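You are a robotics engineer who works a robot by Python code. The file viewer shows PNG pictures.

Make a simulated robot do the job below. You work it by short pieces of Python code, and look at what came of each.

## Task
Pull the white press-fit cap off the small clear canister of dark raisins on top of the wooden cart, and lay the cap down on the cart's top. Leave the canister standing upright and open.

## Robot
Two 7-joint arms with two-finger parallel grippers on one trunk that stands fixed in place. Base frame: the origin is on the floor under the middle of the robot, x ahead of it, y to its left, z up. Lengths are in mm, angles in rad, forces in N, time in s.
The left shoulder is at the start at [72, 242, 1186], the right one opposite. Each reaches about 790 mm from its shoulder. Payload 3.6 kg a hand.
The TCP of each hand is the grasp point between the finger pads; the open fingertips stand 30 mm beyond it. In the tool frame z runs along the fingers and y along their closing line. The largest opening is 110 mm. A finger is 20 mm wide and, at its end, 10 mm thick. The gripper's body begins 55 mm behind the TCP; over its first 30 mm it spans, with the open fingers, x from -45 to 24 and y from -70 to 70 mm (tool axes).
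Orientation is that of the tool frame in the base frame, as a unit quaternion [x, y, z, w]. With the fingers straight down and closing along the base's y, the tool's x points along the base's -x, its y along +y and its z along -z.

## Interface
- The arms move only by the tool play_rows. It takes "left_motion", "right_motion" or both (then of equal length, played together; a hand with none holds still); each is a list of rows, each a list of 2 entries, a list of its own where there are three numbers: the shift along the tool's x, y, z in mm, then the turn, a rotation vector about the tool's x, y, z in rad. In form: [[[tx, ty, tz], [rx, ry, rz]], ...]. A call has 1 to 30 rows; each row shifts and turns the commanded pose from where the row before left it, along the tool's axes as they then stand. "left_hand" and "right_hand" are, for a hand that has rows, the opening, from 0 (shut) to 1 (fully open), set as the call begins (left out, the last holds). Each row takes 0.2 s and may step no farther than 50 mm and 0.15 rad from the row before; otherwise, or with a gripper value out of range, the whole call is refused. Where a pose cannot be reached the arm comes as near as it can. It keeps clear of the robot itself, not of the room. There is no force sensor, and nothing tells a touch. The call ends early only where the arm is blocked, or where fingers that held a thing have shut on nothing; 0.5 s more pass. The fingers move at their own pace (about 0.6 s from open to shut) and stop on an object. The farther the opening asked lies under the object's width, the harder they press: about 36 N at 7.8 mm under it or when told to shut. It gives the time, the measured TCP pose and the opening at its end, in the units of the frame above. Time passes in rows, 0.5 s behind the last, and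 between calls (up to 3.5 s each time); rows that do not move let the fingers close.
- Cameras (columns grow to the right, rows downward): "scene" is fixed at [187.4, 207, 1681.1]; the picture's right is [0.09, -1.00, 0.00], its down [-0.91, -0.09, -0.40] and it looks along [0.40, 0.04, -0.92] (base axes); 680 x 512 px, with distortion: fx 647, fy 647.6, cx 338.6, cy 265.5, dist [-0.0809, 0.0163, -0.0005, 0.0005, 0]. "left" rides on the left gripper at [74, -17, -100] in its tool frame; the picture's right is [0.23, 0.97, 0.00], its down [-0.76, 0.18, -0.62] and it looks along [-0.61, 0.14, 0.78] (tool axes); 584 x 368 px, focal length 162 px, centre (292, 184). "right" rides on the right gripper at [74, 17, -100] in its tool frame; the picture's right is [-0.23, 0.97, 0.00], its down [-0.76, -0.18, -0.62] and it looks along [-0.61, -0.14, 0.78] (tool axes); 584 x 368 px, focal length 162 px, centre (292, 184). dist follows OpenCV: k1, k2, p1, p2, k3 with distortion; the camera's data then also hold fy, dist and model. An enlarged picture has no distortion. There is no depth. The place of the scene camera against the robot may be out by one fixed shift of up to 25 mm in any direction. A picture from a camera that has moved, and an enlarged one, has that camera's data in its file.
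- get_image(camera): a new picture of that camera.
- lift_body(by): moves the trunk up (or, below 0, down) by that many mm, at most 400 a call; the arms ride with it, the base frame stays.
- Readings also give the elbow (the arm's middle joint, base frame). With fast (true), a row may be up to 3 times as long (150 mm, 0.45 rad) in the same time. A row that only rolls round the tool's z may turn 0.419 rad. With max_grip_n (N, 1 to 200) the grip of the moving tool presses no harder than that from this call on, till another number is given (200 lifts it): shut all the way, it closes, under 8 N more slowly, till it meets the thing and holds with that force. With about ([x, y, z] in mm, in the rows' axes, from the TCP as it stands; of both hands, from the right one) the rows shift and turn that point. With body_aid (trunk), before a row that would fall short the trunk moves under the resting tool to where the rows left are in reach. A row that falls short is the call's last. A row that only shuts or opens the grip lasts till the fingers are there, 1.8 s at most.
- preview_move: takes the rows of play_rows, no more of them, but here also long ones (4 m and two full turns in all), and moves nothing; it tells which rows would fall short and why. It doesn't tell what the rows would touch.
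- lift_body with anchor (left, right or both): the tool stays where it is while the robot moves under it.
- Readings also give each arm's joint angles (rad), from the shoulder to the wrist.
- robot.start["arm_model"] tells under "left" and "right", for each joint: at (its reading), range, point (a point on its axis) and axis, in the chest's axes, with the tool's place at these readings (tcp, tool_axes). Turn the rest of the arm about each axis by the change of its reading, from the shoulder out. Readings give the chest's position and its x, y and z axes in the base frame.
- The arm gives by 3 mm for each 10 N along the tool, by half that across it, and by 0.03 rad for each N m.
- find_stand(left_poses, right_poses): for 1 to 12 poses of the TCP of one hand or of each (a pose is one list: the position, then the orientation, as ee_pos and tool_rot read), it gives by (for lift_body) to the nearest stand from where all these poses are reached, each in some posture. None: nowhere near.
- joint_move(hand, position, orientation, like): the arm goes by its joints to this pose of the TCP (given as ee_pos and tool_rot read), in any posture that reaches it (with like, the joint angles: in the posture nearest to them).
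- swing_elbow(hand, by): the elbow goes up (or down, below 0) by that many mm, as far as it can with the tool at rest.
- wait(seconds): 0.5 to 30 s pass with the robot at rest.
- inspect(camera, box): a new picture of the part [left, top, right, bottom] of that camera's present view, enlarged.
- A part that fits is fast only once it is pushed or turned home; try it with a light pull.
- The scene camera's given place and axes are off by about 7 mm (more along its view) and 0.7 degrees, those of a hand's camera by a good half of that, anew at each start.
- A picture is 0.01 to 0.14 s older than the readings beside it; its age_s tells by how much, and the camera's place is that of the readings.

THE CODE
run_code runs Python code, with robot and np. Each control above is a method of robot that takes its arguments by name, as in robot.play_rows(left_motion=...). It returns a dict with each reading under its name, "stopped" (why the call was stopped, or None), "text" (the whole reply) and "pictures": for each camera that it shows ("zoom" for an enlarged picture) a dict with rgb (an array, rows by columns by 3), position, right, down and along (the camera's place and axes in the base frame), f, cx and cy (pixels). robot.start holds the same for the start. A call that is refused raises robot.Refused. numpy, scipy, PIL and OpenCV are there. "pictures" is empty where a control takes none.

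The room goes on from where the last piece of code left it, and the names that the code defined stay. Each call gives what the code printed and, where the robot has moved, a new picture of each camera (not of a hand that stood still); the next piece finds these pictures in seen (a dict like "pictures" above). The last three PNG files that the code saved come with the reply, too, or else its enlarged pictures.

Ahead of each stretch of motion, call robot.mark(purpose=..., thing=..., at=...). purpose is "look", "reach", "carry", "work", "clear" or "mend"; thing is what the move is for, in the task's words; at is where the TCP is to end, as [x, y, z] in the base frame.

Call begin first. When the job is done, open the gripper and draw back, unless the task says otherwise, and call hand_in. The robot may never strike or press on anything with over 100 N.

Request:
begin()

```text
The code runs in /workdir/runs/start0.
t: 0.0
left_ee_pos: [381.7, 422.5, 1194.6]
left_tool_rot: [0.0, 1.0, 0.0, 0.0]
left_width: 110.4
left_joint angles: [0.166, 2.304, 0.07, 1.841, 2.847, -1.758, 0.791]
left_elbow: [95.9, 470.8, 1397.2]
right_ee_pos: [409.6, 17.9, 1161.0]
right_tool_rot: [0.0, 1.0, 0.0, -0.001]
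right_width: 110.1
right_joint angles: [2.187, 0.166, -1.588, 1.613, -1.751, 1.969, -2.335]
right_elbow: [349.9, -261.8, 1328.8]
trunk travel left (down, up): [-302.0, 461.0]
chest position: [52.8, 0.0, 1188.7]
chest axes: [[0.9893, 0.0, -0.1458], [0.0, 1.0, -0.0002], [0.1458, 0.0002, 0.9893]]
at 0 s; pictures: scene, right, left
```

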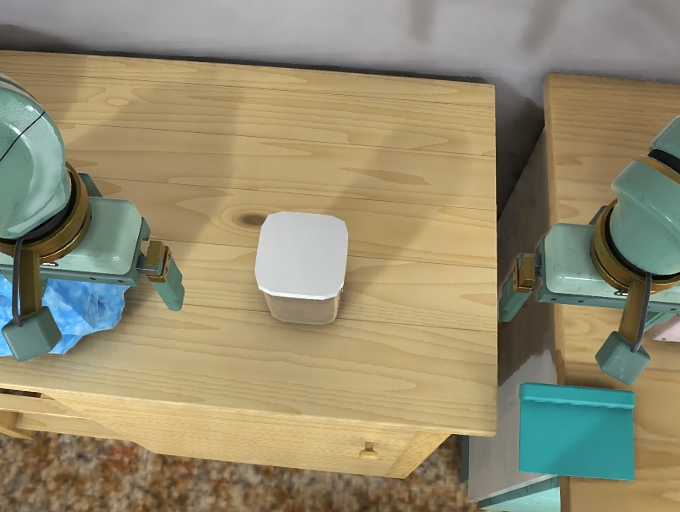

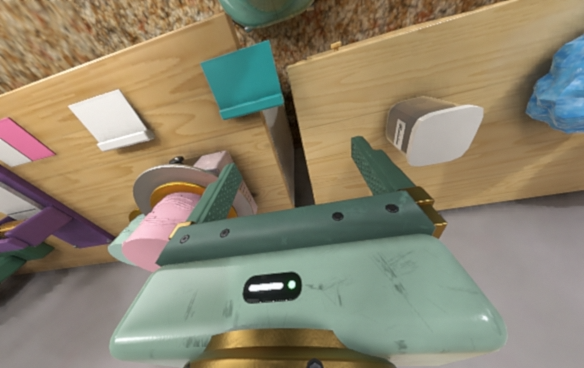

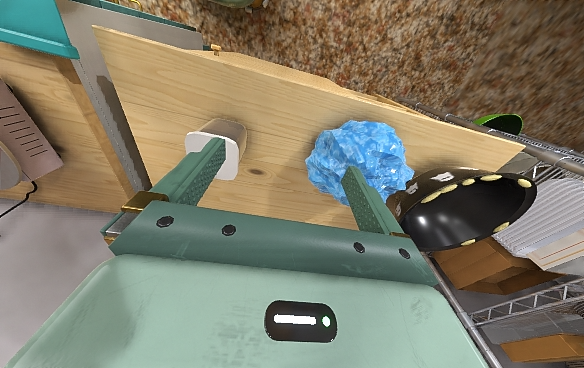

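```python
import json
s=robot.start
for k,v in s.items():
    if k not in('pictures','text'): print(k,v)
for k,p in s['pictures'].items():
    print(k,{a:b for a,b in p.items() if a!='rgb'})
z1=robot.inspect(camera='scene',box=[235,190,375,340])
z2=robot.inspect(camera='right',box=[375,80,495,180])
z3=robot.inspect(camera='left',box=[165,100,275,195])
for z in (z1,z2,z3):
    print({a:(b if a!='rgb' else b.shape) for a,b in z['pictures']['zoom'].items()})
```

```text
stopped None
t 0.0
left_ee_pos [381.7, 422.5, 1194.6]
left_tool_rot [0.0, 1.0, 0.0, 0.0]
left_width 110.4
left_joint angles [0.166, 2.304, 0.07, 1.841, 2.847, -1.758, 0.791]
left_elbow [95.9, 470.8, 1397.2]
right_ee_pos [409.6, 17.9, 1161.0]
right_tool_rot [0.0, 1.0, 0.0, -0.001]
right_width 110.1
right_joint angles [2.187, 0.166, -1.588, 1.613, -1.751, 1.969, -2.335]
right_elbow [349.9, -261.8, 1328.8]
trunk travel left (down, up) [-302.0, 461.0]
chest position [52.8, 0.0, 1188.7]
chest axes [[0.9893, 0.0, -0.1458], [0.0, 1.0, -0.0002], [0.1458, 0.0002, 0.9893]]
arm_model {'left': {'at': [0.16598, 2.30418, 0.06964, 1.84167, 2.84611, -1.75842, 0.79151], 'range': [[-1.15192, 2.96706], [-0.40143, 2.56563], [-2.56563, 2.56563], [0.03491, 2.51327], [-2.86234, 2.86234], [-2.86234, 2.86234], [-3.00197, 3.00197]], 'point': [[19.4, 173.5, 0.2], [19.4, 241.5, 0.2], [9.0, 311.0, 62.0], [13.2, 471.9, 212.6], [107.1, 469.9, 235.7], [296.9, 422.2, 241.9], [304.9, 422.2, 187.5]], 'axis': [[0.0, -1.0, -0.0002], [0.9862, 0.0, 0.1657], [0.1109, -0.7428, -0.6603], [0.1913, 0.6679, -0.7192], [-0.9693, 0.2436, -0.0316], [-0.6822, -0.6088, 0.405], [-0.1461, 0.0002, 0.9893]], 'slides': [False, False, False, False, False, False, False], 'tcp': [324.7, 422.2, 53.9], 'tool_axes': [[-0.9893, -0.0004, -0.1461], [-0.0004, 1.0, -0.0003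], [0.1461, -0.0002, -0.9893]]}, 'right': {'at': [2.1862, 0.1665, -1.58755, 1.61338, -1.75057, 1.9696, -2.33525], 'range': [[-1.15192, 2.96706], [-0.40143, 2.56563], [-2.56563, 2.56563], [0.03491, 2.51327], [-2.86234, 2.86234], [-2.86234, 2.86234], [-3.00197, 3.00197]], 'point': [[19.4, -173.9, 0.2], [19.4, -241.9, 0.2], [94.8, -257.5, 53.5], [274.8, -264.9, 180.3], [308.6, -177.1, 202.3], [330.3, 17.2, 213.6], [338.3, 17.2, 159.2]], 'axis': [[0.0, -1.0, -0.0002], [0.5776, 0.0002, -0.8163], [0.805, -0.1659, 0.5696], [-0.5753, 0.0164, 0.8178], [0.1105, 0.9922, 0.0579], [-0.5461, 0.5991, -0.5855], [0.1452, 0.0002, -0.9894]], 'slides': [False, False, False, False, False, False, False], 'tcp': [357.9, 17.3, 25.6], 'tool_axes': [[-0.9894, -0.0006, -0.1452], [-0.0006, 1.0, 0.0002], [0.1452, 0.0002, -0.9894]]}}
scene {'position': array([ 187.4,  207. , 1681.1]), 'right': array([ 0.094 , -0.9956,  0.    ]), 'down': array([-0.9131, -0.0862, -0.3985]), 'along': array([ 0.3968,  0.0375, -0.9172]), 'f': 647.0, 'cx': 338.6, 'cy': 265.5, 'fy': 647.6, 'dist': array([-0.0809,  0.0163, -0.0005,  0.0005,  0.    ]), 'model': 'radial', 'age_s': 0.034}
right {'position': array([ 338.9,   36.1, 1262.6]), 'right': array([ 0.2278,  0.9737, -0.002 ]), 'down': array([ 0.7621, -0.177 ,  0.6228]), 'along': array([ 0.606 , -0.1434, -0.7824]), 'f': 162.0, 'cx': 292.0, 'cy': 184.0, 'age_s': 0.034}
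left {'position': array([ 308.2,  405.4, 1295.1]), 'right': array([-2.279e-01,  9.736e-01, -6.000e-04]), 'down': array([0.761 , 0.1786, 0.6237]), 'along': array([ 0.6073,  0.1417, -0.7816]), 'f': 162.0, 'cx': 292.0, 'cy': 184.0, 'age_s': 0.022}
{'position': array([ 187.4,  207. , 1681.1]), 'right': array([ 0.094 , -0.9956,  0.    ]), 'down': array([-0.9131, -0.0862, -0.3985]), 'along': array([ 0.3968,  0.0375, -0.9172]), 'f': 2207.5, 'cx': 455.1, 'cy': 258.1, 'age_s': 0.034, 'rgb': (513, 680, 3)}
{'position': array([ 338.9,   36.1, 1262.6]), 'right': array([ 0.2278,  0.9737, -0.002 ]), 'down': array([ 0.7621, -0.177 ,  0.6228]), 'along': array([ 0.606 , -0.1434, -0.7824]), 'f': 596.0, 'cx': -234.2, 'cy': 382.7, 'age_s': 0.034, 'rgb': (368, 584, 3)}
{'position': array([ 308.2,  405.4, 1295.1]), 'right': array([-2.279e-01,  9.736e-01, -6.000e-04]), 'down': array([0.761 , 0.1786, 0.6237]), 'along': array([ 0.6073,  0.1417, -0.7816]), 'f': 627.4, 'cx': 570.9, 'cy': 325.4, 'age_s': 0.022, 'rgb': (368, 584, 3)}
at 0 s; pictures: 002_zoom.png, 003_zoom.png, 004_zoom.png
```

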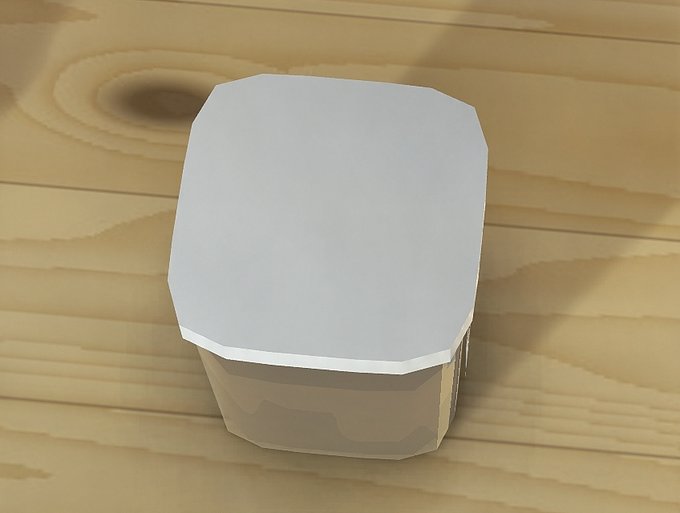

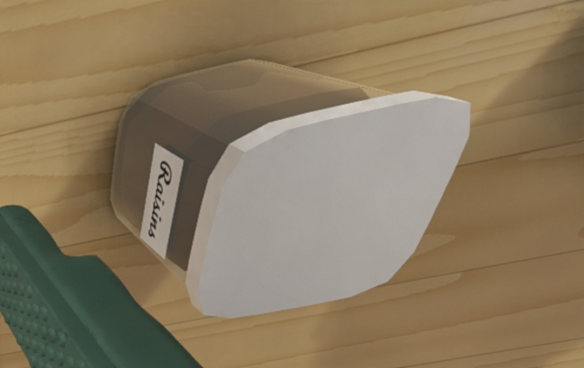

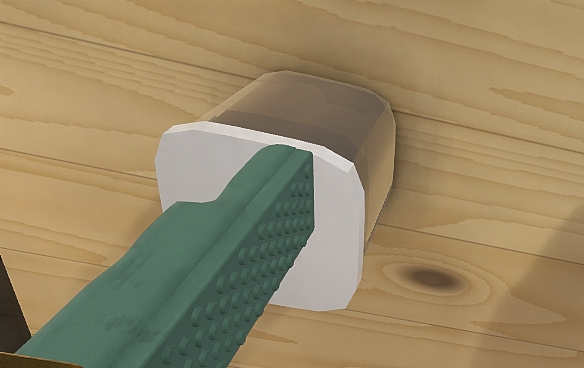

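```python
from PIL import Image, ImageDraw
import cv2
from scipy.spatial.transform import Rotation as R
from scipy.optimize import least_squares
Z1,Z2,Z3=[z['pictures']['zoom'] for z in (z1,z2,z3)]
def ray(p,u,v):
    if 'dist' in p:
        K=np.array([[p['f'],0,p['cx']],[0,p['fy'],p['cy']],[0,0,1]])
        x,y=cv2.undistortPoints(np.array([[[u,v]]],float),K,np.array(p['dist']))[0,0]
    else:
        x,y=(u-p['cx'])/p['f'],(v-p['cy'])/p['f']
    d=np.array(p['along'])+x*np.array(p['right'])+y*np.array(p['down'])
    return np.array(p['position'],float),d/np.linalg.norm(d)
def proj(p,X):
    X=np.atleast_2d(X)-p['position']
    c=np.stack([X@p['right'],X@p['down'],X@p['along']],1)
    if 'dist' in p:
        K=np.array([[p['f'],0,p['cx']],[0,p['fy'],p['cy']],[0,0,1]])
        return cv2.projectPoints(c,np.zeros(3),np.zeros(3),K,np.array(p['dist']))[0][:,0]
    return np.stack([p['cx']+p['f']*c[:,0]/c[:,2],p['cy']+p['f']*c[:,1]/c[:,2]],1)
def tri(*rs):
    A=np.zeros((3,3));b=np.zeros(3)
    for o,d in rs:
        M=np.eye(3)-np.outer(d,d);A+=M;b+=M@o
    X=np.linalg.solve(A,b)
    return X.round(1),[round(float(np.linalg.norm(np.cross(X-o,d))),1) for o,d in rs]
def onz(p,u,v,z):
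    o,d=ray(p,u,v);return o+d*(z-o[2])/d[2]
for n,Z in (('a',Z1),('b',Z2),('c',Z3)):
    im=Image.fromarray(Z['rgb']);im=im.resize((im.width*2,im.height*2),Image.BICUBIC);im.save(n+'.png')
print('near right',tri(ray(Z1,451,349),ray(Z2,243,150),ray(Z3,163,134)))
print('near left',tri(ray(Z1,180,324),ray(Z2,470,103),ray(Z3,348,173)))
print('far right',tri(ray(Z1,474,107),ray(Z2,204,317)))
print('far left',tri(ray(Z1,216,85),ray(Z2,388,281),ray(Z3,346,308)))
print('knot',tri(ray(Z1,160,102),ray(Z3,425,279)))
P=robot.start['pictures']
print('cart corner',tri(ray(P['scene'],496,433),ray(P['right'],288,66),ray(P['left'],92,27)))
```

```text
near right (array([468.8, 231.4, 981.3]), [11.8, 4.9, 7.4])
near left (array([469.7, 324. , 980.4]), [12.2, 5.3, 7.4])
far right (array([557. , 231.7, 981.9]), [7.7, 7.7])
far left (array([559.9, 323.9, 982.8]), [10.7, 5.1, 7.3])
knot (array([572.8, 359.7, 926.2]), [4.4, 4.4])
cart corner (array([347.5,  21.9, 860.2]), [14.2, 6.3, 8.4])
at 0 s; pictures: a.png, b.png, c.png
```

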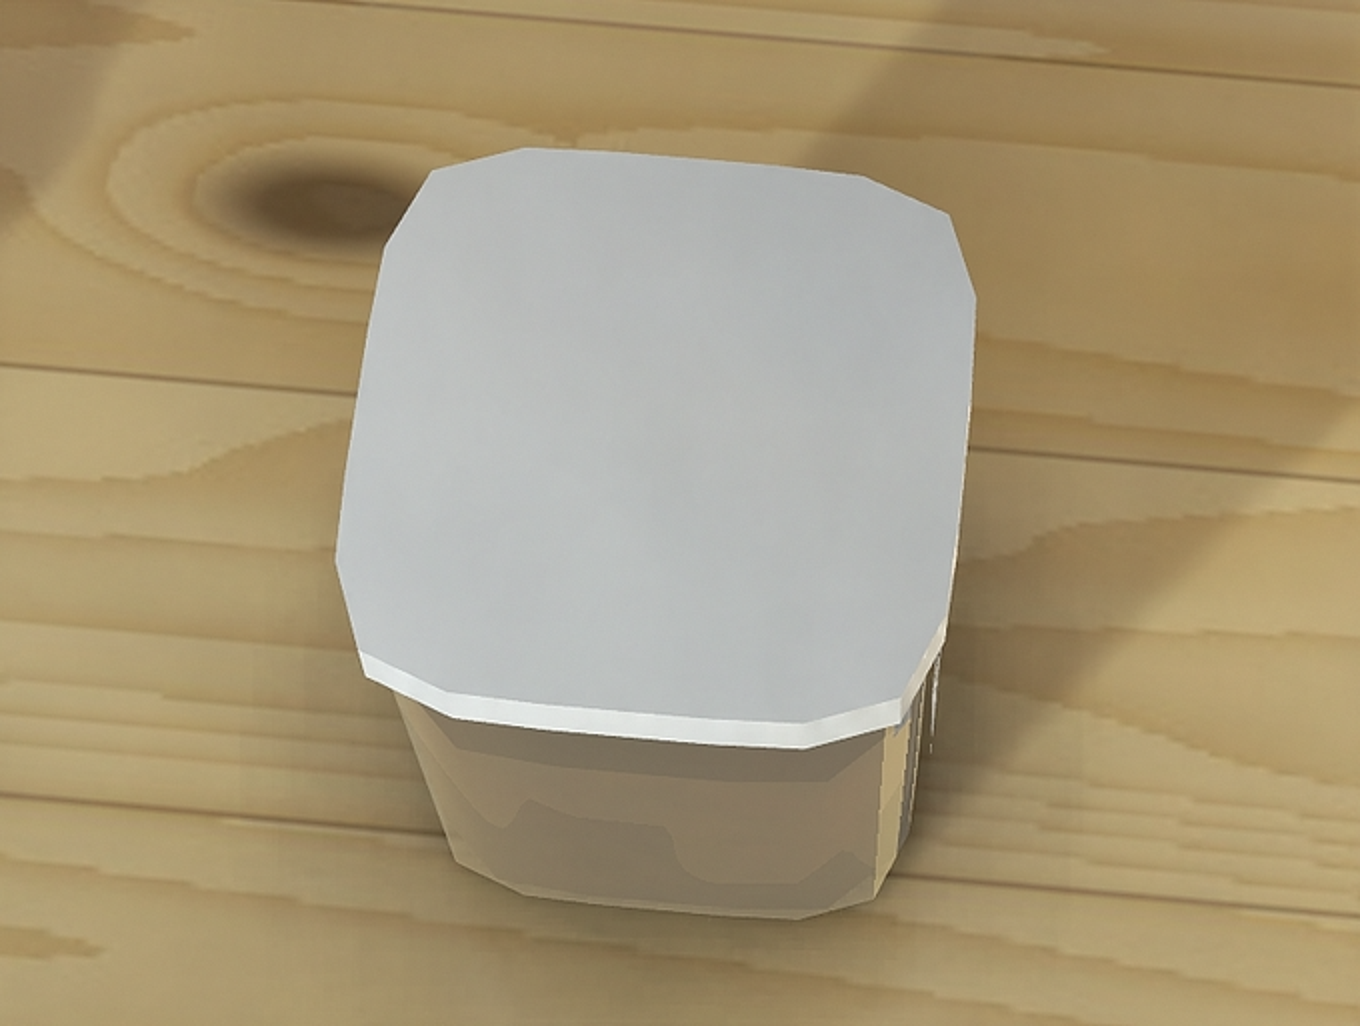

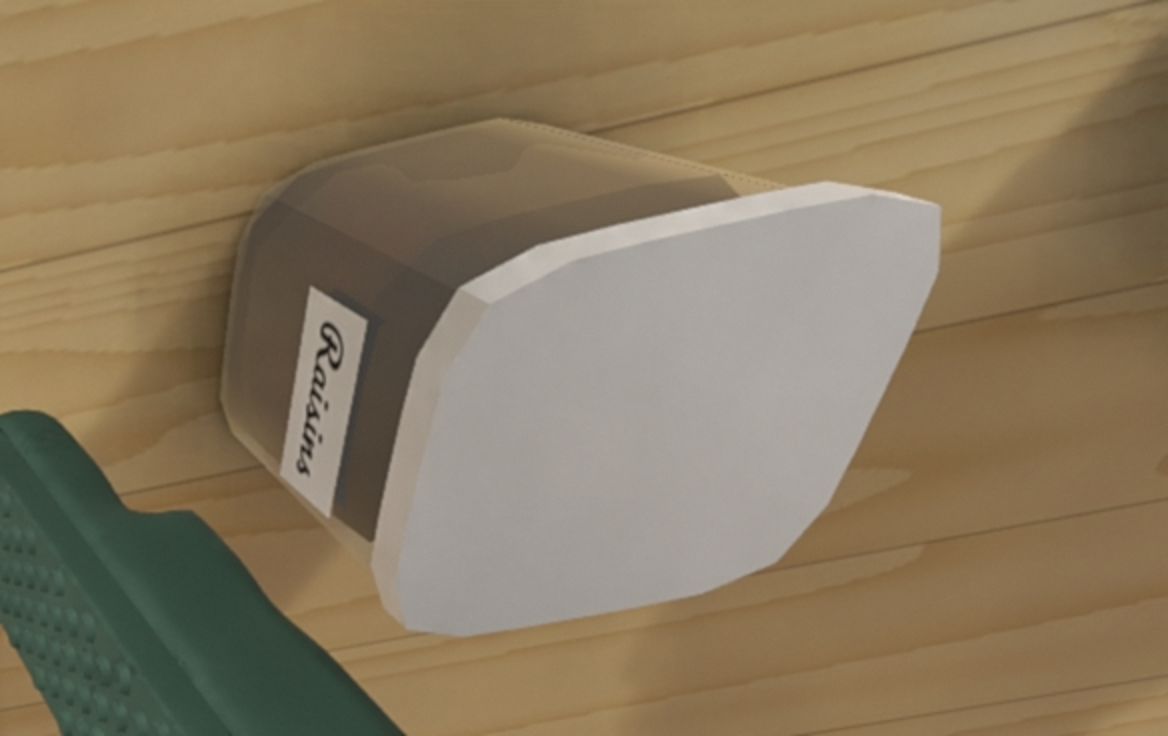

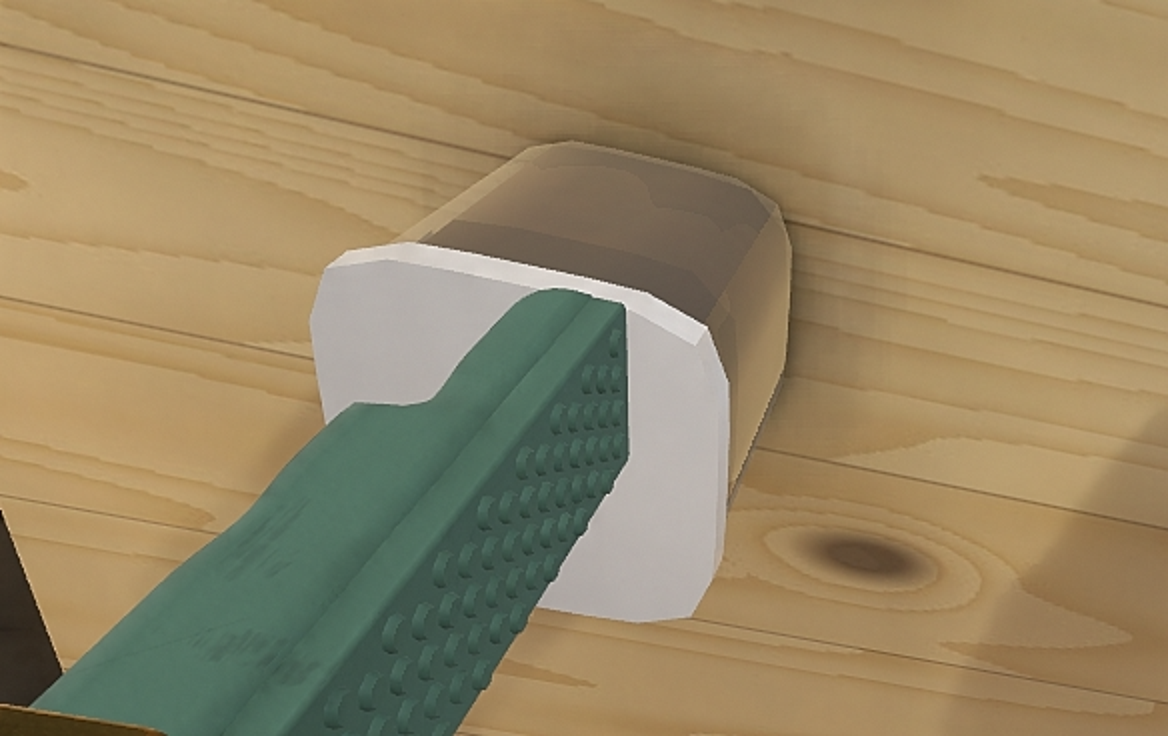

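```python
z4=robot.inspect(camera='scene',box=[110,220,220,330])
z5=robot.inspect(camera='scene',box=[470,235,580,345])
z6=robot.inspect(camera='scene',box=[340,380,520,490])
Z4,Z5,Z6=[z['pictures']['zoom'] for z in (z4,z5,z6)]
```

```text
at 0 s; pictures: 005_zoom.png, 006_zoom.png, 007_zoom.png
```

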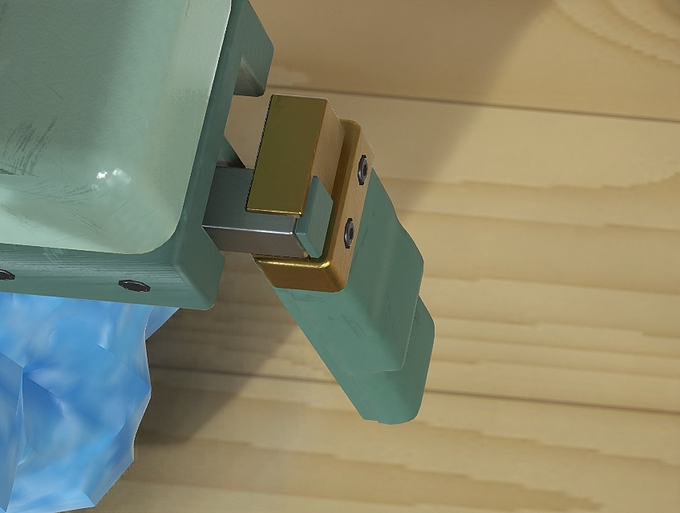

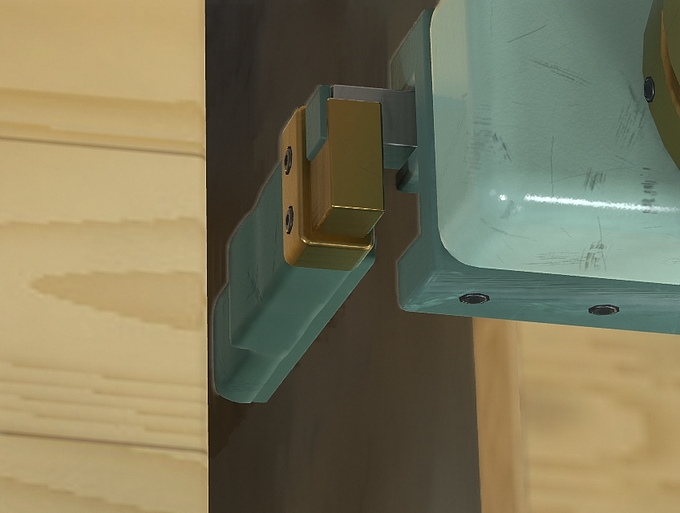

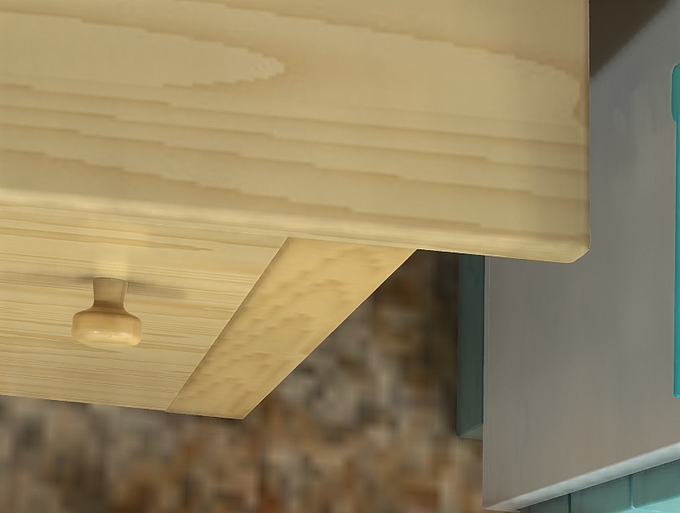

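```python
for n in ('right','left','scene'):
    im=Image.fromarray(P[n]['rgb']);im=im.resize((im.width*3 if n!='scene' else im.width*2,im.height*3 if n!='scene' else im.height*2),Image.BICUBIC);im.save(n+'_big.png')
```

```text
at 0 s; pictures: right_big.png, left_big.png, scene_big.png
```

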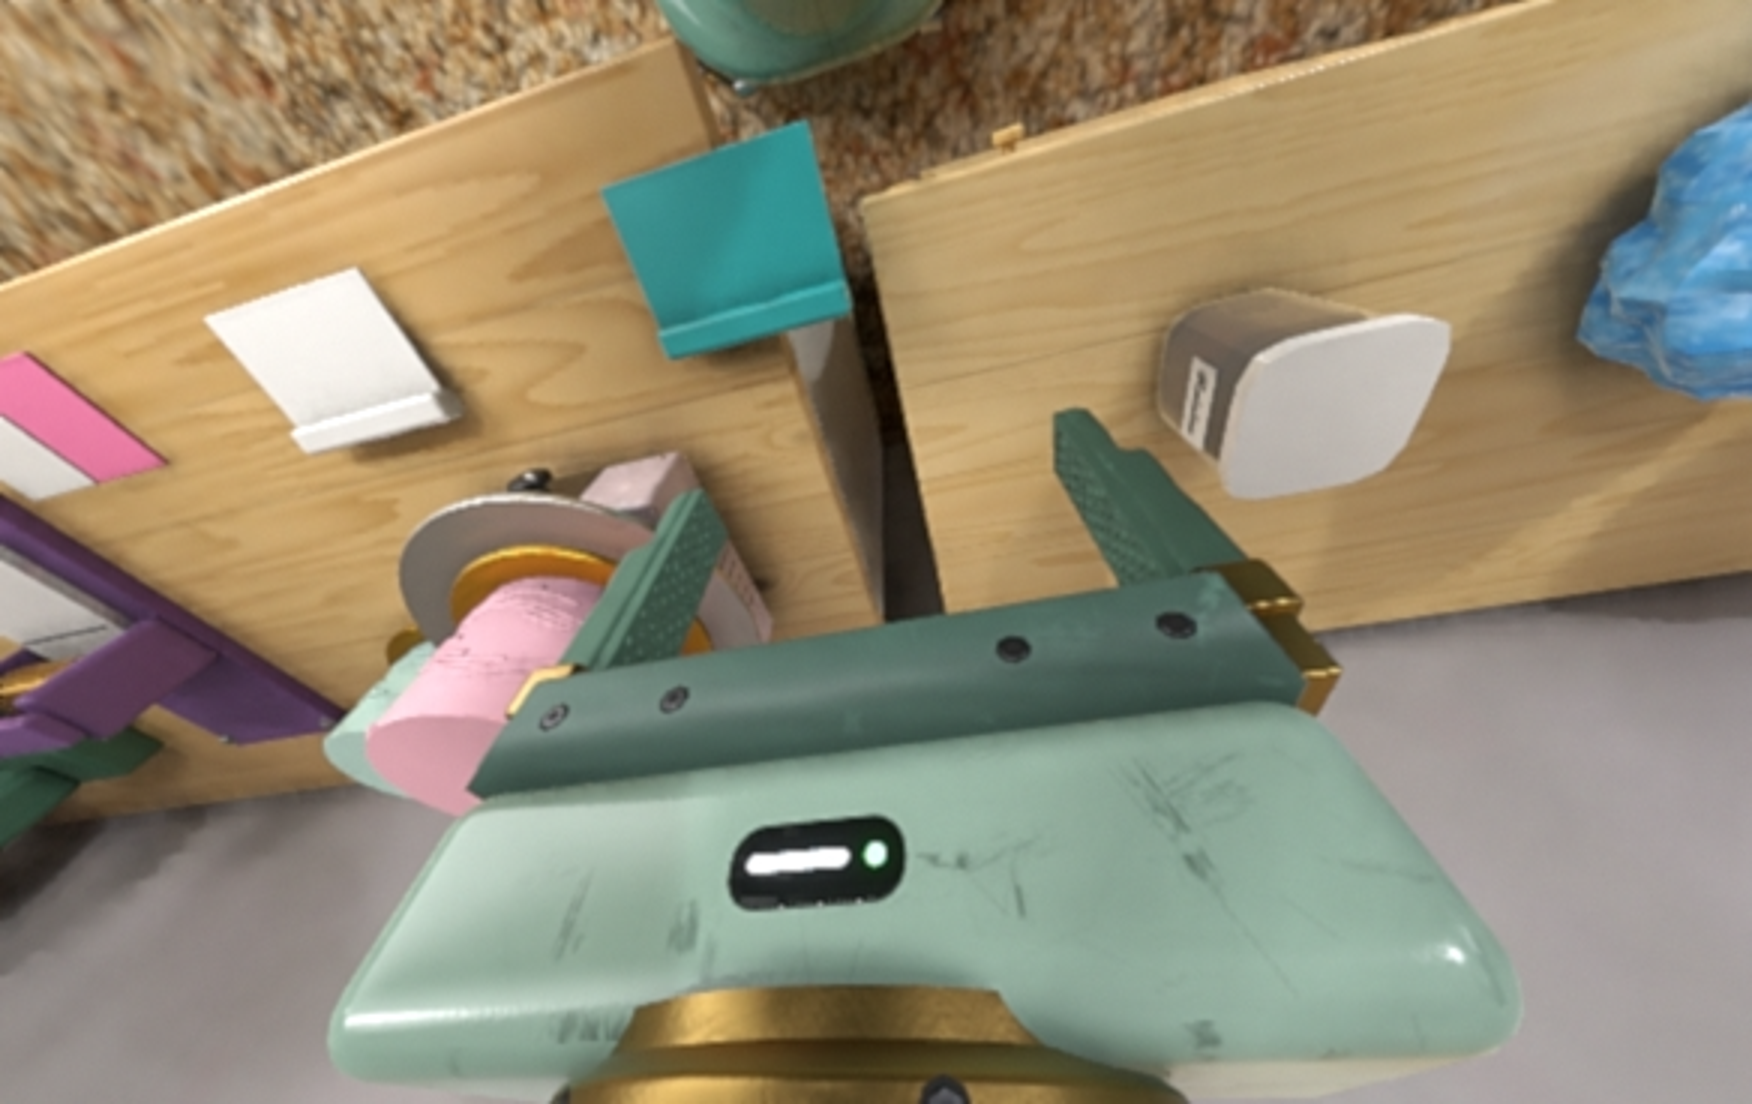

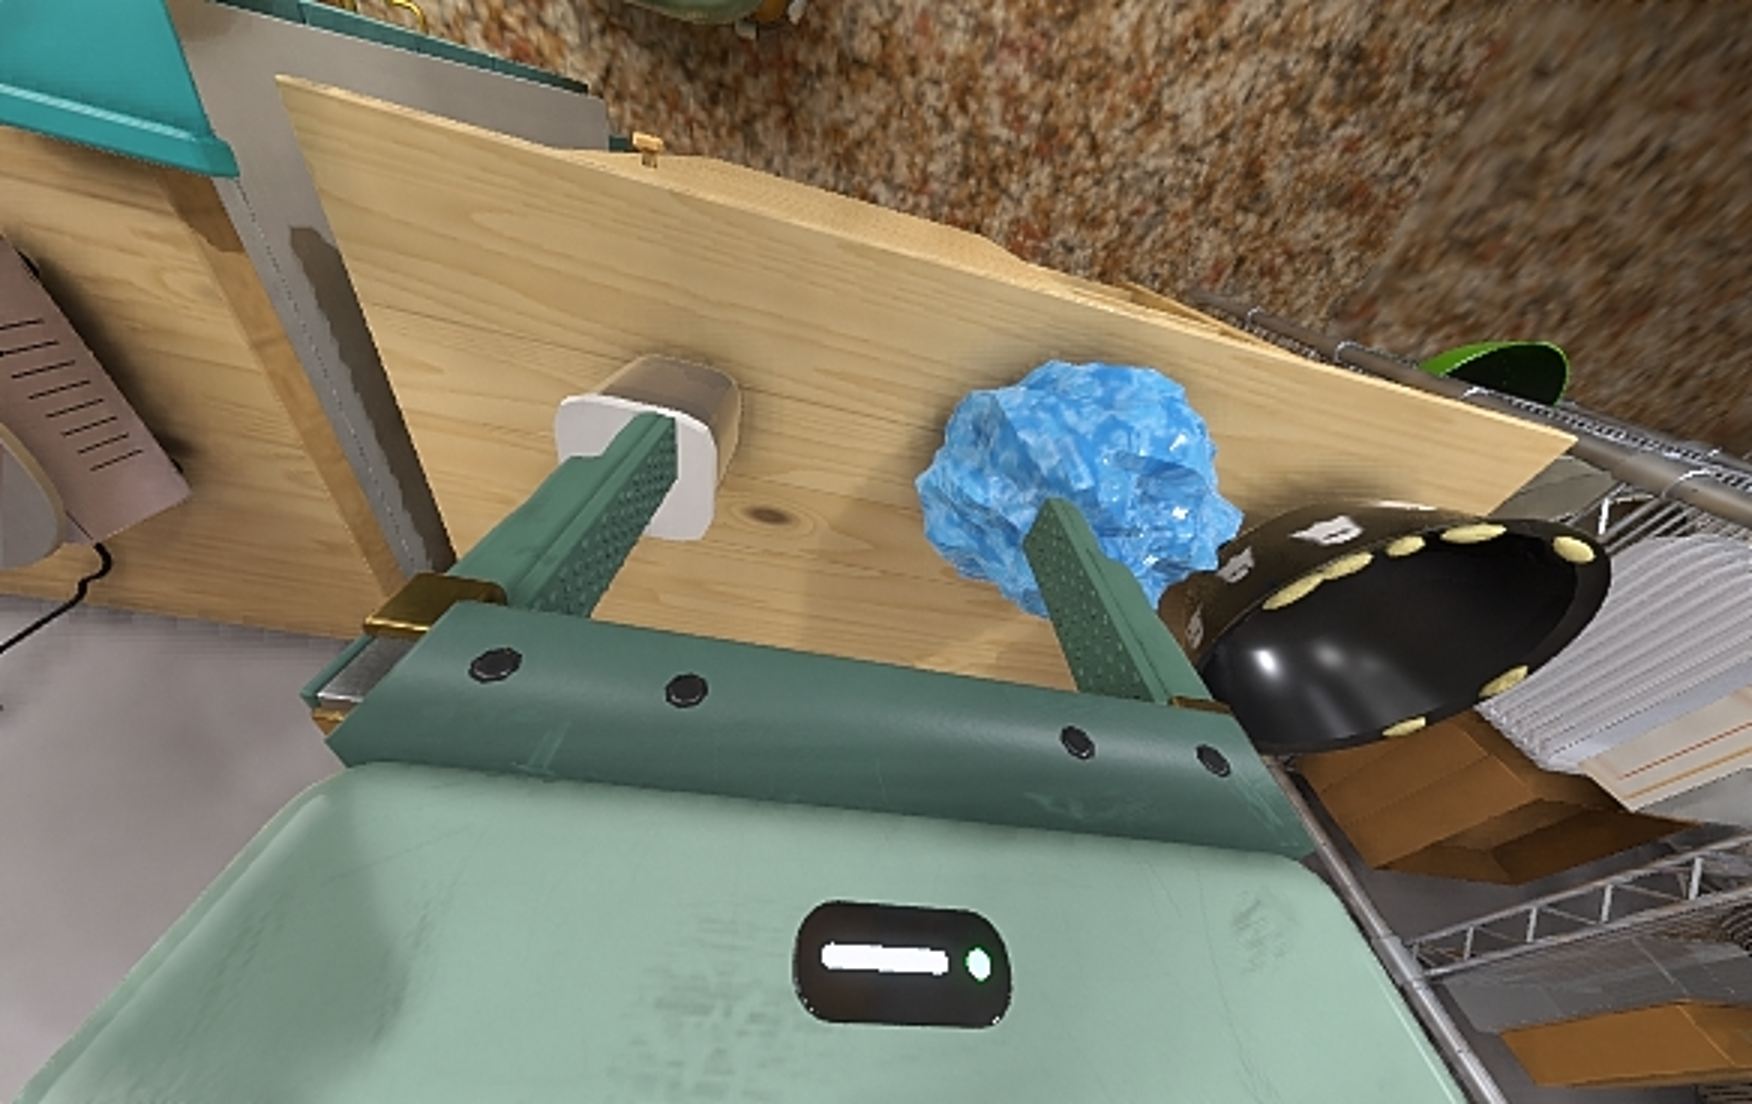

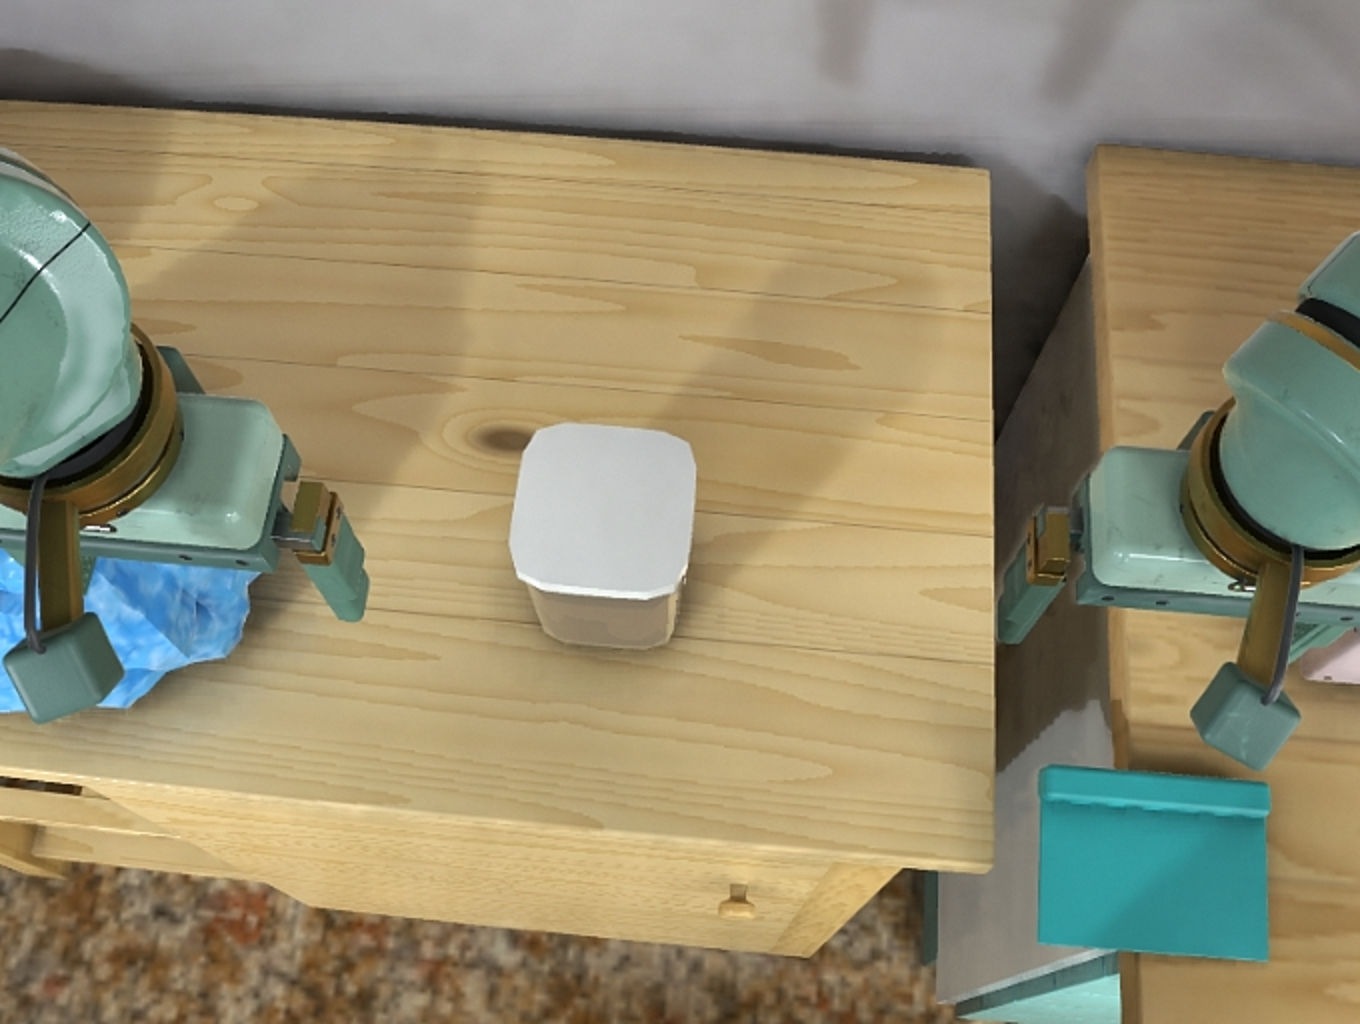

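```python
def T(r,h): return np.array(r[h+'_ee_pos'],float),R.from_quat(r[h+'_tool_rot'])
def corr(p,c):
    # c: 3 shift + 3 rotvec in camera axes
    M=np.stack([p['right'],p['down'],p['along']],1)
    q={k:v for k,v in p.items()}
    q['position']=p['position']+M@c[:3]
    M2=M@R.from_rotvec(c[3:]).as_matrix()
    q['right'],q['down'],q['along']=M2.T
    return q
names=['N1','N2','NR','R1','R2','FR','F2','F1','FL','L2','L1','NL']
def ring(cx,cy,yaw,ax,ay,b,c,z):
    # ax,ay half widths, b: flat end inset, c: corner inset
    pts=[(-ax,ay-b),(-ax,-ay+b),(-ax+c,-ay+c),(-ax+b,-ay),(ax-b,-ay),(ax-c,-ay+c),(ax,-ay+b),(ax,ay-b),(ax-c,ay-c),(ax-b,ay),(-ax+b,ay),(-ax+c,ay-c)]
    C,S=np.cos(yaw),np.sin(yaw)
    return {n:np.array([cx+C*x-S*y,cy+S*x+C*y,z]) for n,(x,y) in zip(names,pts)}
obs=[] # cam, pic, key, uv, sigma
def add(cam,pic,lvl,d,sc,sig=1.0):
    for k,uv in d.items(): obs.append((cam,pic,(lvl,k),np.array(uv)/sc,sig))
add('scene',Z1,'top',dict(N1=(452,692),N2=(810,721),NR=(901,698),R1=(946,615),R2=(976,298),FR=(948,214),F2=(862,176),F1=(526,148),FL=(432,171),L2=(385,247),L1=(335,560),NL=(359,650)),2)
add('right',Z2,'top',dict(NR=(489,303),N2=(580,259),N1=(868,194),NL=(940,206),L1=(938,271),L2=(832,501),FL=(777,564),F1=(702,594),F2=(466,636),FR=(408,629)),2)
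add('left',Z3,'top',dict(NR=(326,268),N2=(390,260),NL=(696,345),FL=(692,617),F1=(645,622),R1=(310,320)),2)
add('scene',Z1,'und',dict(N1=(456,717),N2=(808,748),NR=(899,724),NL=(366,676)),2)
add('right',Z2,'und',dict(NR=(459,288),N2=(540,245),N1=(826,182),R1=(417,357),R2=(372,563)),2)
add('left',Z3,'und',dict(NL=(709,327),N1=(645,292),N2=(410,242),NR=(346,252),L1=(730,383)),2)
add('scene',Z1,'bot',dict(NL=(457,861),N1=(524,895),N2=(800,920),NR=(874,898)),2,1.5)
add('right',Z2,'bot',dict(N1=(500,118),R2=(221,400)),2,2.5)
add('left',Z3,'bot',dict(N2=(572,141),NR=(530,148),N1=(737,178),NL=(779,205),L1=(792,250),L2=(786,365)),2,1.5)
def addtip(cam,pic,r,h,loc,uv,sig):
    p,Rr=T(r,h); obs.append((cam,pic,('fix',p+Rr.apply(loc)),np.array(uv,float),sig))
s=robot.start
addtip('left',Z3,s,'left',(10,-55,30),(625/2,305/2),3);addtip('left',Z3,s,'left',(-10,-55,30),(628/2,458/2),3)
addtip('left',P['left'],s,'left',(10,55,30),(1050/3,498/3),1);addtip('left',P['left'],s,'left',(-10,55,30),(1023/3,542/3),1)
for loc,uv in (((10,55,30),(1056,414)),((-10,55,30),(1055,472)),((10,-55,30),(701,489)),((-10,-55,30),(728,535))):
    addtip('right',P['right'],s,'right',loc,np.array(uv)/3,1)
addtip('scene',Z4,s,'left',(10,-55,30),(364,419),8);addtip('scene',Z5,s,'right',(10,55,30),(267,401),8)
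free={'corner':(347,22,860),'knob':(330,150,760),'tealFL':(400,0,920)}
add('scene',Z6,'free',dict(corner=(590,246),knob=(107,328)),1,6)
add('right',P['right'],'free',dict(corner=(862,203),knob=(1008,133)),3,1.2)
add('left',P['left'],'free',dict(corner=(276,77),knob=(647,141)),3,1.2)
add('scene',P['scene'],'free',dict(tealFL=(1041,769)),2,2);add('right',P['right'],'free',dict(tealFL=(851,311)),3,1.5);add('left',P['left'],'free',dict(tealFL=(234,175)),3,2)
cams=['scene','right','left']
def model(x):
    cx,cy,yaw,ax,ay,b,c,zt,th,zb,bx,by,bb,bc=x[18:32]
    m={'top':ring(cx,cy,yaw,ax,ay,b,c,zt),'und':ring(cx,cy,yaw,ax,ay,b,c,zt-th),'bot':ring(cx,cy,yaw,bx,by,bb,bc,zb)}
    m['free']={k:x[32+3*i:35+3*i] for i,k in enumerate(free)}
    return m
def res(x,show=False):
    m=model(x);out=[]
    for cam,pic,(l,k),uv,sig in obs:
        i=cams.index(cam);X=k if l=='fix' else m[l][k]
        e=proj(corr(pic,x[6*i:6*i+6]),X)[0]-uv
        if show and np.abs(e/sig).max()>1.5: print(cam,l,k,e.round(1))
        out+=list(e/sig)
    out+=list(x[0:3]/14)+list(x[3:6]/0.009)
    for i in (1,2): out+=list(x[6*i:6*i+3]/3)+list(x[6*i+3:6*i+6]/0.006)
    return np.array(out)
x0=np.r_[np.zeros(18),514,278,0,50,50,20,6,981,8,860,45,45,18,5,np.ravel(list(free.values()))]
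def fit(x0):
    f=least_squares(res,x0,loss='soft_l1',x_scale='jac');res(f.x,True)
    sd=np.sqrt(np.diag(np.linalg.inv(f.jac.T@f.jac)))
    np.set_printoptions(suppress=True,precision=3,linewidth=150)
    print(f.x[:18].reshape(3,6))
    for n,v,e in zip('cx,cy,yaw,ax,ay,b,c,zt,th,zb,bx,by,bb,bc'.split(','),f.x[18:],sd[18:]): print(n,round(v,3),round(e,3))
    print(f.x[32:]);return f.x
X=fit(x0)
def C(cam,pic): i=cams.index(cam);return corr(pic,X[6*i:6*i+6])
S,Rr,L=[C(c,P[c]) for c in cams]
print('teal NL',tri(ray(S,1039/2,943/2),ray(Rr,807/3,121/3)))
print('teal NR',tri(ray(S,1268/2,961/2),ray(Rr,603/3,188/3)))
print('pink base far',tri(ray(Rr,772/3,620/3),ray(L,191/3,492/3)))
print('cart far corner',onz(S,990/2,170/2,X[27]))
print('blue',onz(L,918/3,485/3,X[27]+30),onz(S,250/2,620/2,X[27]+30))
```

```text
scene top N2 [-3.5  1. ]
right top N2 [-3.1  0.4]
right top N1 [ 1.6 -0.1]
right top L2 [-1.9  1.2]
left top F1 [-3.   0.1]
scene und N2 [-2. -0.]
left bot L2 [-0.5  7.3]
[[ -5.164 -11.028  12.583   0.004   0.009   0.001]
 [ -0.899  -1.868  -5.271   0.001  -0.005   0.005]
 [  2.225  -2.409   3.21    0.005   0.005   0.004]]
cx 519.921 1.382
cy 280.234 0.767
yaw 0.0 0.003
ax 52.418 0.263
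ay 52.43 0.22
b 22.354 0.178
c 6.197 0.131
zt 977.705 2.091
th 11.896 0.321
zb 854.218 3.593
bx 46.144 0.69
by 47.043 0.568
bb 20.072 0.617
bc 5.866 0.464
[351.357  20.603 851.426 340.707 170.356 619.097 408.2    -1.697 883.775]
teal NL (array([303.5,  -0.4, 877.9]), [0.6, 0.6])
teal NR (array([ 303.3, -141.3,  872.1]), [1.5, 1.5])
pink base far (array([ 691.4, -169.9,  889.2]), [0.4, 0.4])
cart far corner [898.348  18.728 854.218]
blue [531.102 503.732 884.218] [459.205 509.998 884.218]
at 0 s; pictures: none, as the robot has not moved
```

```python
def side(p):
    p=np.radians(p);z=np.array([0,np.cos(p),-np.sin(p)]);x=np.array([0,np.sin(p),np.cos(p)])
    return R.from_matrix(np.stack([x,np.cross(z,x),z],1))
RL=side(90)
def rows(poses,p0,R0):
    out=[]
    for p,Rn in poses:
        out.append([R0.inv().apply(p-p0).tolist(),(R0.inv()*Rn).as_rotvec().tolist()]);p0,R0=p,Rn
    return out
def line(p0,R0,p1,R1,n):
    rv=(R0.inv()*R1).as_rotvec();p0=np.array(p0,float);p1=np.array(p1,float)
    return [(p0+(p1-p0)*t,R0*R.from_rotvec(rv*t)) for t in np.arange(1,n+1)/n]
pr,Rr0=T(s,'right');pl,Rl0=T(s,'left')
for pit in (15,20,25):
    print(pit,robot.find_stand(left_poses=[[520,280,990]+RL.as_quat().tolist(),[520,280,1060]+RL.as_quat().tolist()],right_poses=[[520,265,905]+side(pit).as_quat().tolist(),[520,180,925]+side(pit).as_quat().tolist()])['text'])
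    ps=line(pr,Rr0,[520,175,930],side(pit),16)+line([520,175,930],side(pit),[520,265,905],side(pit),5)
    print(robot.preview_move(right_motion=rows(ps,pr,Rr0))['text'])
print(robot.preview_move(left_motion=rows(line(pl,Rl0,[520,280,1030],RL,14),pl,Rl0))['text'])
print('robot part',tri(ray(Rr,742/3,88/3),ray(L,750/3,32/3)))
print('counter corner',onz(Rr,675/3,37/3,865))
print(open('/dev/null').read())
```

```text
15 by: -200.0
every row is in reach
20 by: -200.0
every row is in reach
25 by: -200.0
every row is in reach
every row is in reach
robot part (array([ -552. , -1133.9, -5870.9]), [117.7, 117.7])
counter corner [250.906 -63.004 865.   ]
at 0 s; pictures: scene
```

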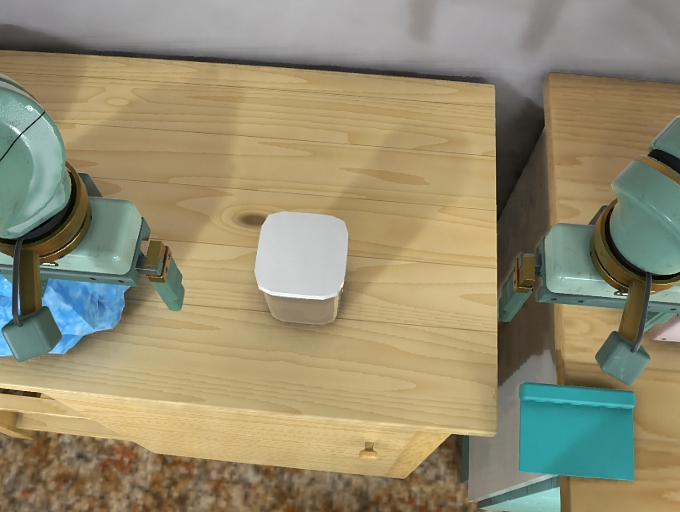

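```python
AM=s['arm_model']
def fk(h,q,r=s):
    m=AM[h];Rt=R.identity();t=np.zeros(3);pts=[]
    for i in range(7):
        p=np.array(m['point'][i]);a=np.array(m['axis'][i]);a=a/np.linalg.norm(a)
        pts.append(Rt.apply(p)+t)
        Ri=R.from_rotvec(a*(q[i]-m['at'][i]))
        t=t+Rt.apply(p-Ri.apply(p));Rt=Rt*Ri
    Cm=R.from_matrix(np.array(r['chest axes']).T);cp=np.array(r['chest position'])
    return Cm.apply(Rt.apply(m['tcp'])+t)+cp,Cm*Rt*R.from_matrix(np.array(m['tool_axes']).T),Cm.apply(np.array(pts))+cp
def ik(h,p,Rn,q0,r=s,w=2.0):
    lo,hi=np.array(AM[h]['range']).T
    def f(q):
        a,b,_=fk(h,q,r);return np.r_[a-p,200*(b.inv()*Rn).as_rotvec(),w*(q-q0)]
    o=least_squares(f,np.clip(q0,lo+1e-3,hi-1e-3),bounds=(lo,hi));return o.x,np.linalg.norm(o.fun[:6])
print(fk('right',AM['right']['at'])[0],fk('right',AM['right']['at'])[2])
for pit in (15,25):
    q=np.array(AM['right']['at'])
    ps=line(pr,Rr0,[520,175,930],side(pit),16)+line([520,175,930],side(pit),[520,265,905],side(pit),5)
    for i,(p,Rn) in enumerate(ps):
        q,e=ik('right',p,Rn,q)
        if i%3==2: pts=fk('right',q)[2];print(pit,p.round(),q.round(2),round(e,1),'elbow',pts[3].round(),'wrist',pts[5].round())
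q=np.array(AM['left']['at'])
for i,(p,Rn) in enumerate(line(pl,Rl0,[520,280,990],RL,15)):
    q,e=ik('left',p,Rn,q)
    if i%3==2: pts=fk('left',q)[2];print(p.round(),q.round(2),round(e,1),'elbow',pts[3].round(),'wrist',pts[5].round())
print(robot.find_stand(left_poses=[[520,280,990]+RL.as_quat().tolist()])['text'])
for pit in (15,25,35): print(robot.find_stand(right_poses=[[520,265,905]+side(pit).as_quat().tolist()])['text'])
for nm,uv in dict(pink_near=(680,455),disc_near=(520,492),knob=(535,480),top=(430,715),topr=(500,715),gold=(540,548)).items():
    print(nm,[onz(Rr,uv[0]/3,uv[1]/3,z).round() for z in (880,1000,1100,1200)])
```

```text
[ 410.608   17.3   1161.84 ] [[  72.024 -173.9   1186.104]
 [  72.025 -241.9   1186.117]
 [ 154.391 -257.491 1227.857]
 [ 350.955 -264.868 1327.06 ]
 [ 387.601 -177.064 1343.879]
 [ 410.713   17.238 1351.856]
 [ 410.696   17.227 1296.871]]
15 [ 430.   47. 1118.] [ 1.96  0.17 -1.51  1.51 -1.7   1.82 -2.1 ] 0.0 elbow [ 375. -266. 1263.] wrist [ 461.    8. 1301.]
15 [ 451.   77. 1074.] [ 1.73  0.18 -1.43  1.43 -1.66  1.63 -1.88] 0.0 elbow [ 384. -268. 1195.] wrist [ 500.   -6. 1238.]
15 [ 472.  106. 1031.] [ 1.51  0.17 -1.33  1.36 -1.63  1.41 -1.69] 0.0 elbow [ 379. -266. 1128.] wrist [ 523.  -18. 1165.]
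15 [492. 136. 988.] [ 1.29  0.13 -1.22  1.27 -1.59  1.17 -1.54] 0.0 elbow [ 361. -255. 1065.] wrist [ 531.  -22. 1086.]
15 [513. 165. 944.] [ 1.08  0.04 -1.1   1.13 -1.52  0.94 -1.47] 0.0 elbow [ 331. -230. 1010.] wrist [ 525.  -14. 1005.]
15 [520. 211. 920.] [ 1.03 -0.13 -1.05  0.9  -1.47  0.87 -1.56] 0.0 elbow [ 317. -177. 1002.] wrist [520.  27. 969.]
15 [520. 265. 905.] [ 1.11 -0.4  -1.02  0.42 -1.31  0.91 -1.87] 0.2 elbow [ 309.  -97. 1041.] wrist [520.  81. 954.]
25 [ 430.   47. 1118.] [ 1.98  0.16 -1.53  1.52 -1.72  1.83 -2.08] 0.0 elbow [ 374. -262. 1267.] wrist [ 457.   12. 1303.]
25 [ 451.   77. 1074.] [ 1.77  0.16 -1.45  1.43 -1.7   1.66 -1.84] 0.0 elbow [ 384. -262. 1205.] wrist [ 493.    3. 1244.]
25 [ 472.  106. 1031.] [ 1.56  0.15 -1.37  1.36 -1.69  1.45 -1.62] 0.0 elbow [ 382. -259. 1144.] wrist [ 516.   -5. 1178.]
25 [492. 136. 988.] [ 1.36  0.12 -1.28  1.28 -1.69  1.22 -1.42] 0.0 elbow [ 368. -250. 1085.] wrist [ 526.   -8. 1107.]
25 [513. 165. 944.] [ 1.17  0.05 -1.19  1.17 -1.68  0.97 -1.26] 0.0 elbow [ 345. -230. 1032.] wrist [ 523.   -2. 1034.]
25 [520. 211. 920.] [ 1.11 -0.11 -1.15  0.95 -1.65  0.88 -1.29] 0.0 elbow [ 332. -180. 1022.] wrist [ 520.   39. 1000.]
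25 [520. 265. 905.] [ 1.15 -0.38 -1.09  0.54 -1.57  0.89 -1.53] 0.0 elbow [ 317. -104. 1047.] wrist [520.  93. 985.]
[ 409.  394. 1154.] [-0.03  2.24  0.24  1.88  2.71 -1.67  0.58] 0.0 elbow [ 135.  482. 1377.] wrist [ 409.  394. 1344.]
[ 437.  366. 1113.] [-0.27  2.24  0.4   1.87  2.59 -1.57  0.34] 0.0 elbow [ 177.  480. 1360.] wrist [ 437.  365. 1303.]
[ 465.  337. 1072.] [-0.5   2.28  0.55  1.84  2.49 -1.47  0.07] 0.0 elbow [ 220.  469. 1342.] wrist [ 465.  337. 1262.]
[ 492.  308. 1031.] [-0.71  2.34  0.67  1.76  2.4  -1.39 -0.21] 0.0 elbow [ 261.  452. 1320.] wrist [ 492.  309. 1221.]
[520. 280. 990.] [-0.91  2.43  0.78  1.65  2.33 -1.34 -0.5 ] 0.0 elbow [ 299.  430. 1292.] wrist [ 520.  280. 1180.]
by: 0.0
by: -300.0
by: -300.0
by: -300.0
pink_near [array([ 486., -178.,  880.]), array([ 439., -111., 1000.]), array([ 400.,  -56., 1100.]), array([ 360.,   -0., 1200.])]
disc_near [array([ 486., -340.,  880.]), array([ 439., -223., 1000.]), array([ 400., -125., 1100.]), array([ 360.,  -28., 1200.])]
knob [array([ 479., -318.,  880.]), array([ 434., -208., 1000.]), array([ 396., -116., 1100.]), array([ 359.,  -24., 1200.])]
top [array([ 769., -706.,  880.]), array([ 634., -475., 1000.]), array([ 521., -283., 1100.]), array([ 408.,  -90., 1200.])]
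topr [array([ 792., -611.,  880.]), array([ 649., -410., 1000.]), array([ 531., -242., 1100.]), array([ 412.,  -74., 1200.])]
gold [array([ 548., -365.,  880.]), array([ 481., -240., 1000.]), array([ 426., -136., 1100.]), array([ 370.,  -32., 1200.])]
at 0 s; pictures: scene
```

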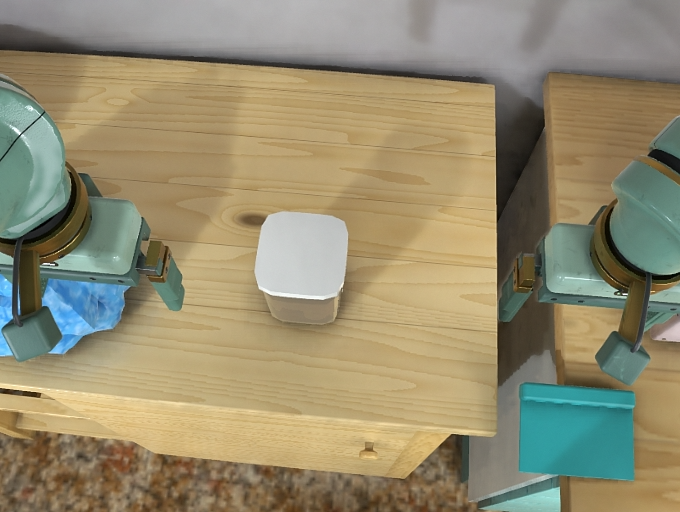

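```python
z7=robot.inspect(camera='right',box=[95,140,275,280])
z8=robot.inspect(camera='left',box=[0,40,150,220])
z9=robot.inspect(camera='right',box=[180,0,380,130])
Z7,Z8,Z9=[z['pictures']['zoom'] for z in (z7,z8,z9)]
```

```text
at 0 s; pictures: 021_zoom.png, 022_zoom.png, 023_zoom.png
```

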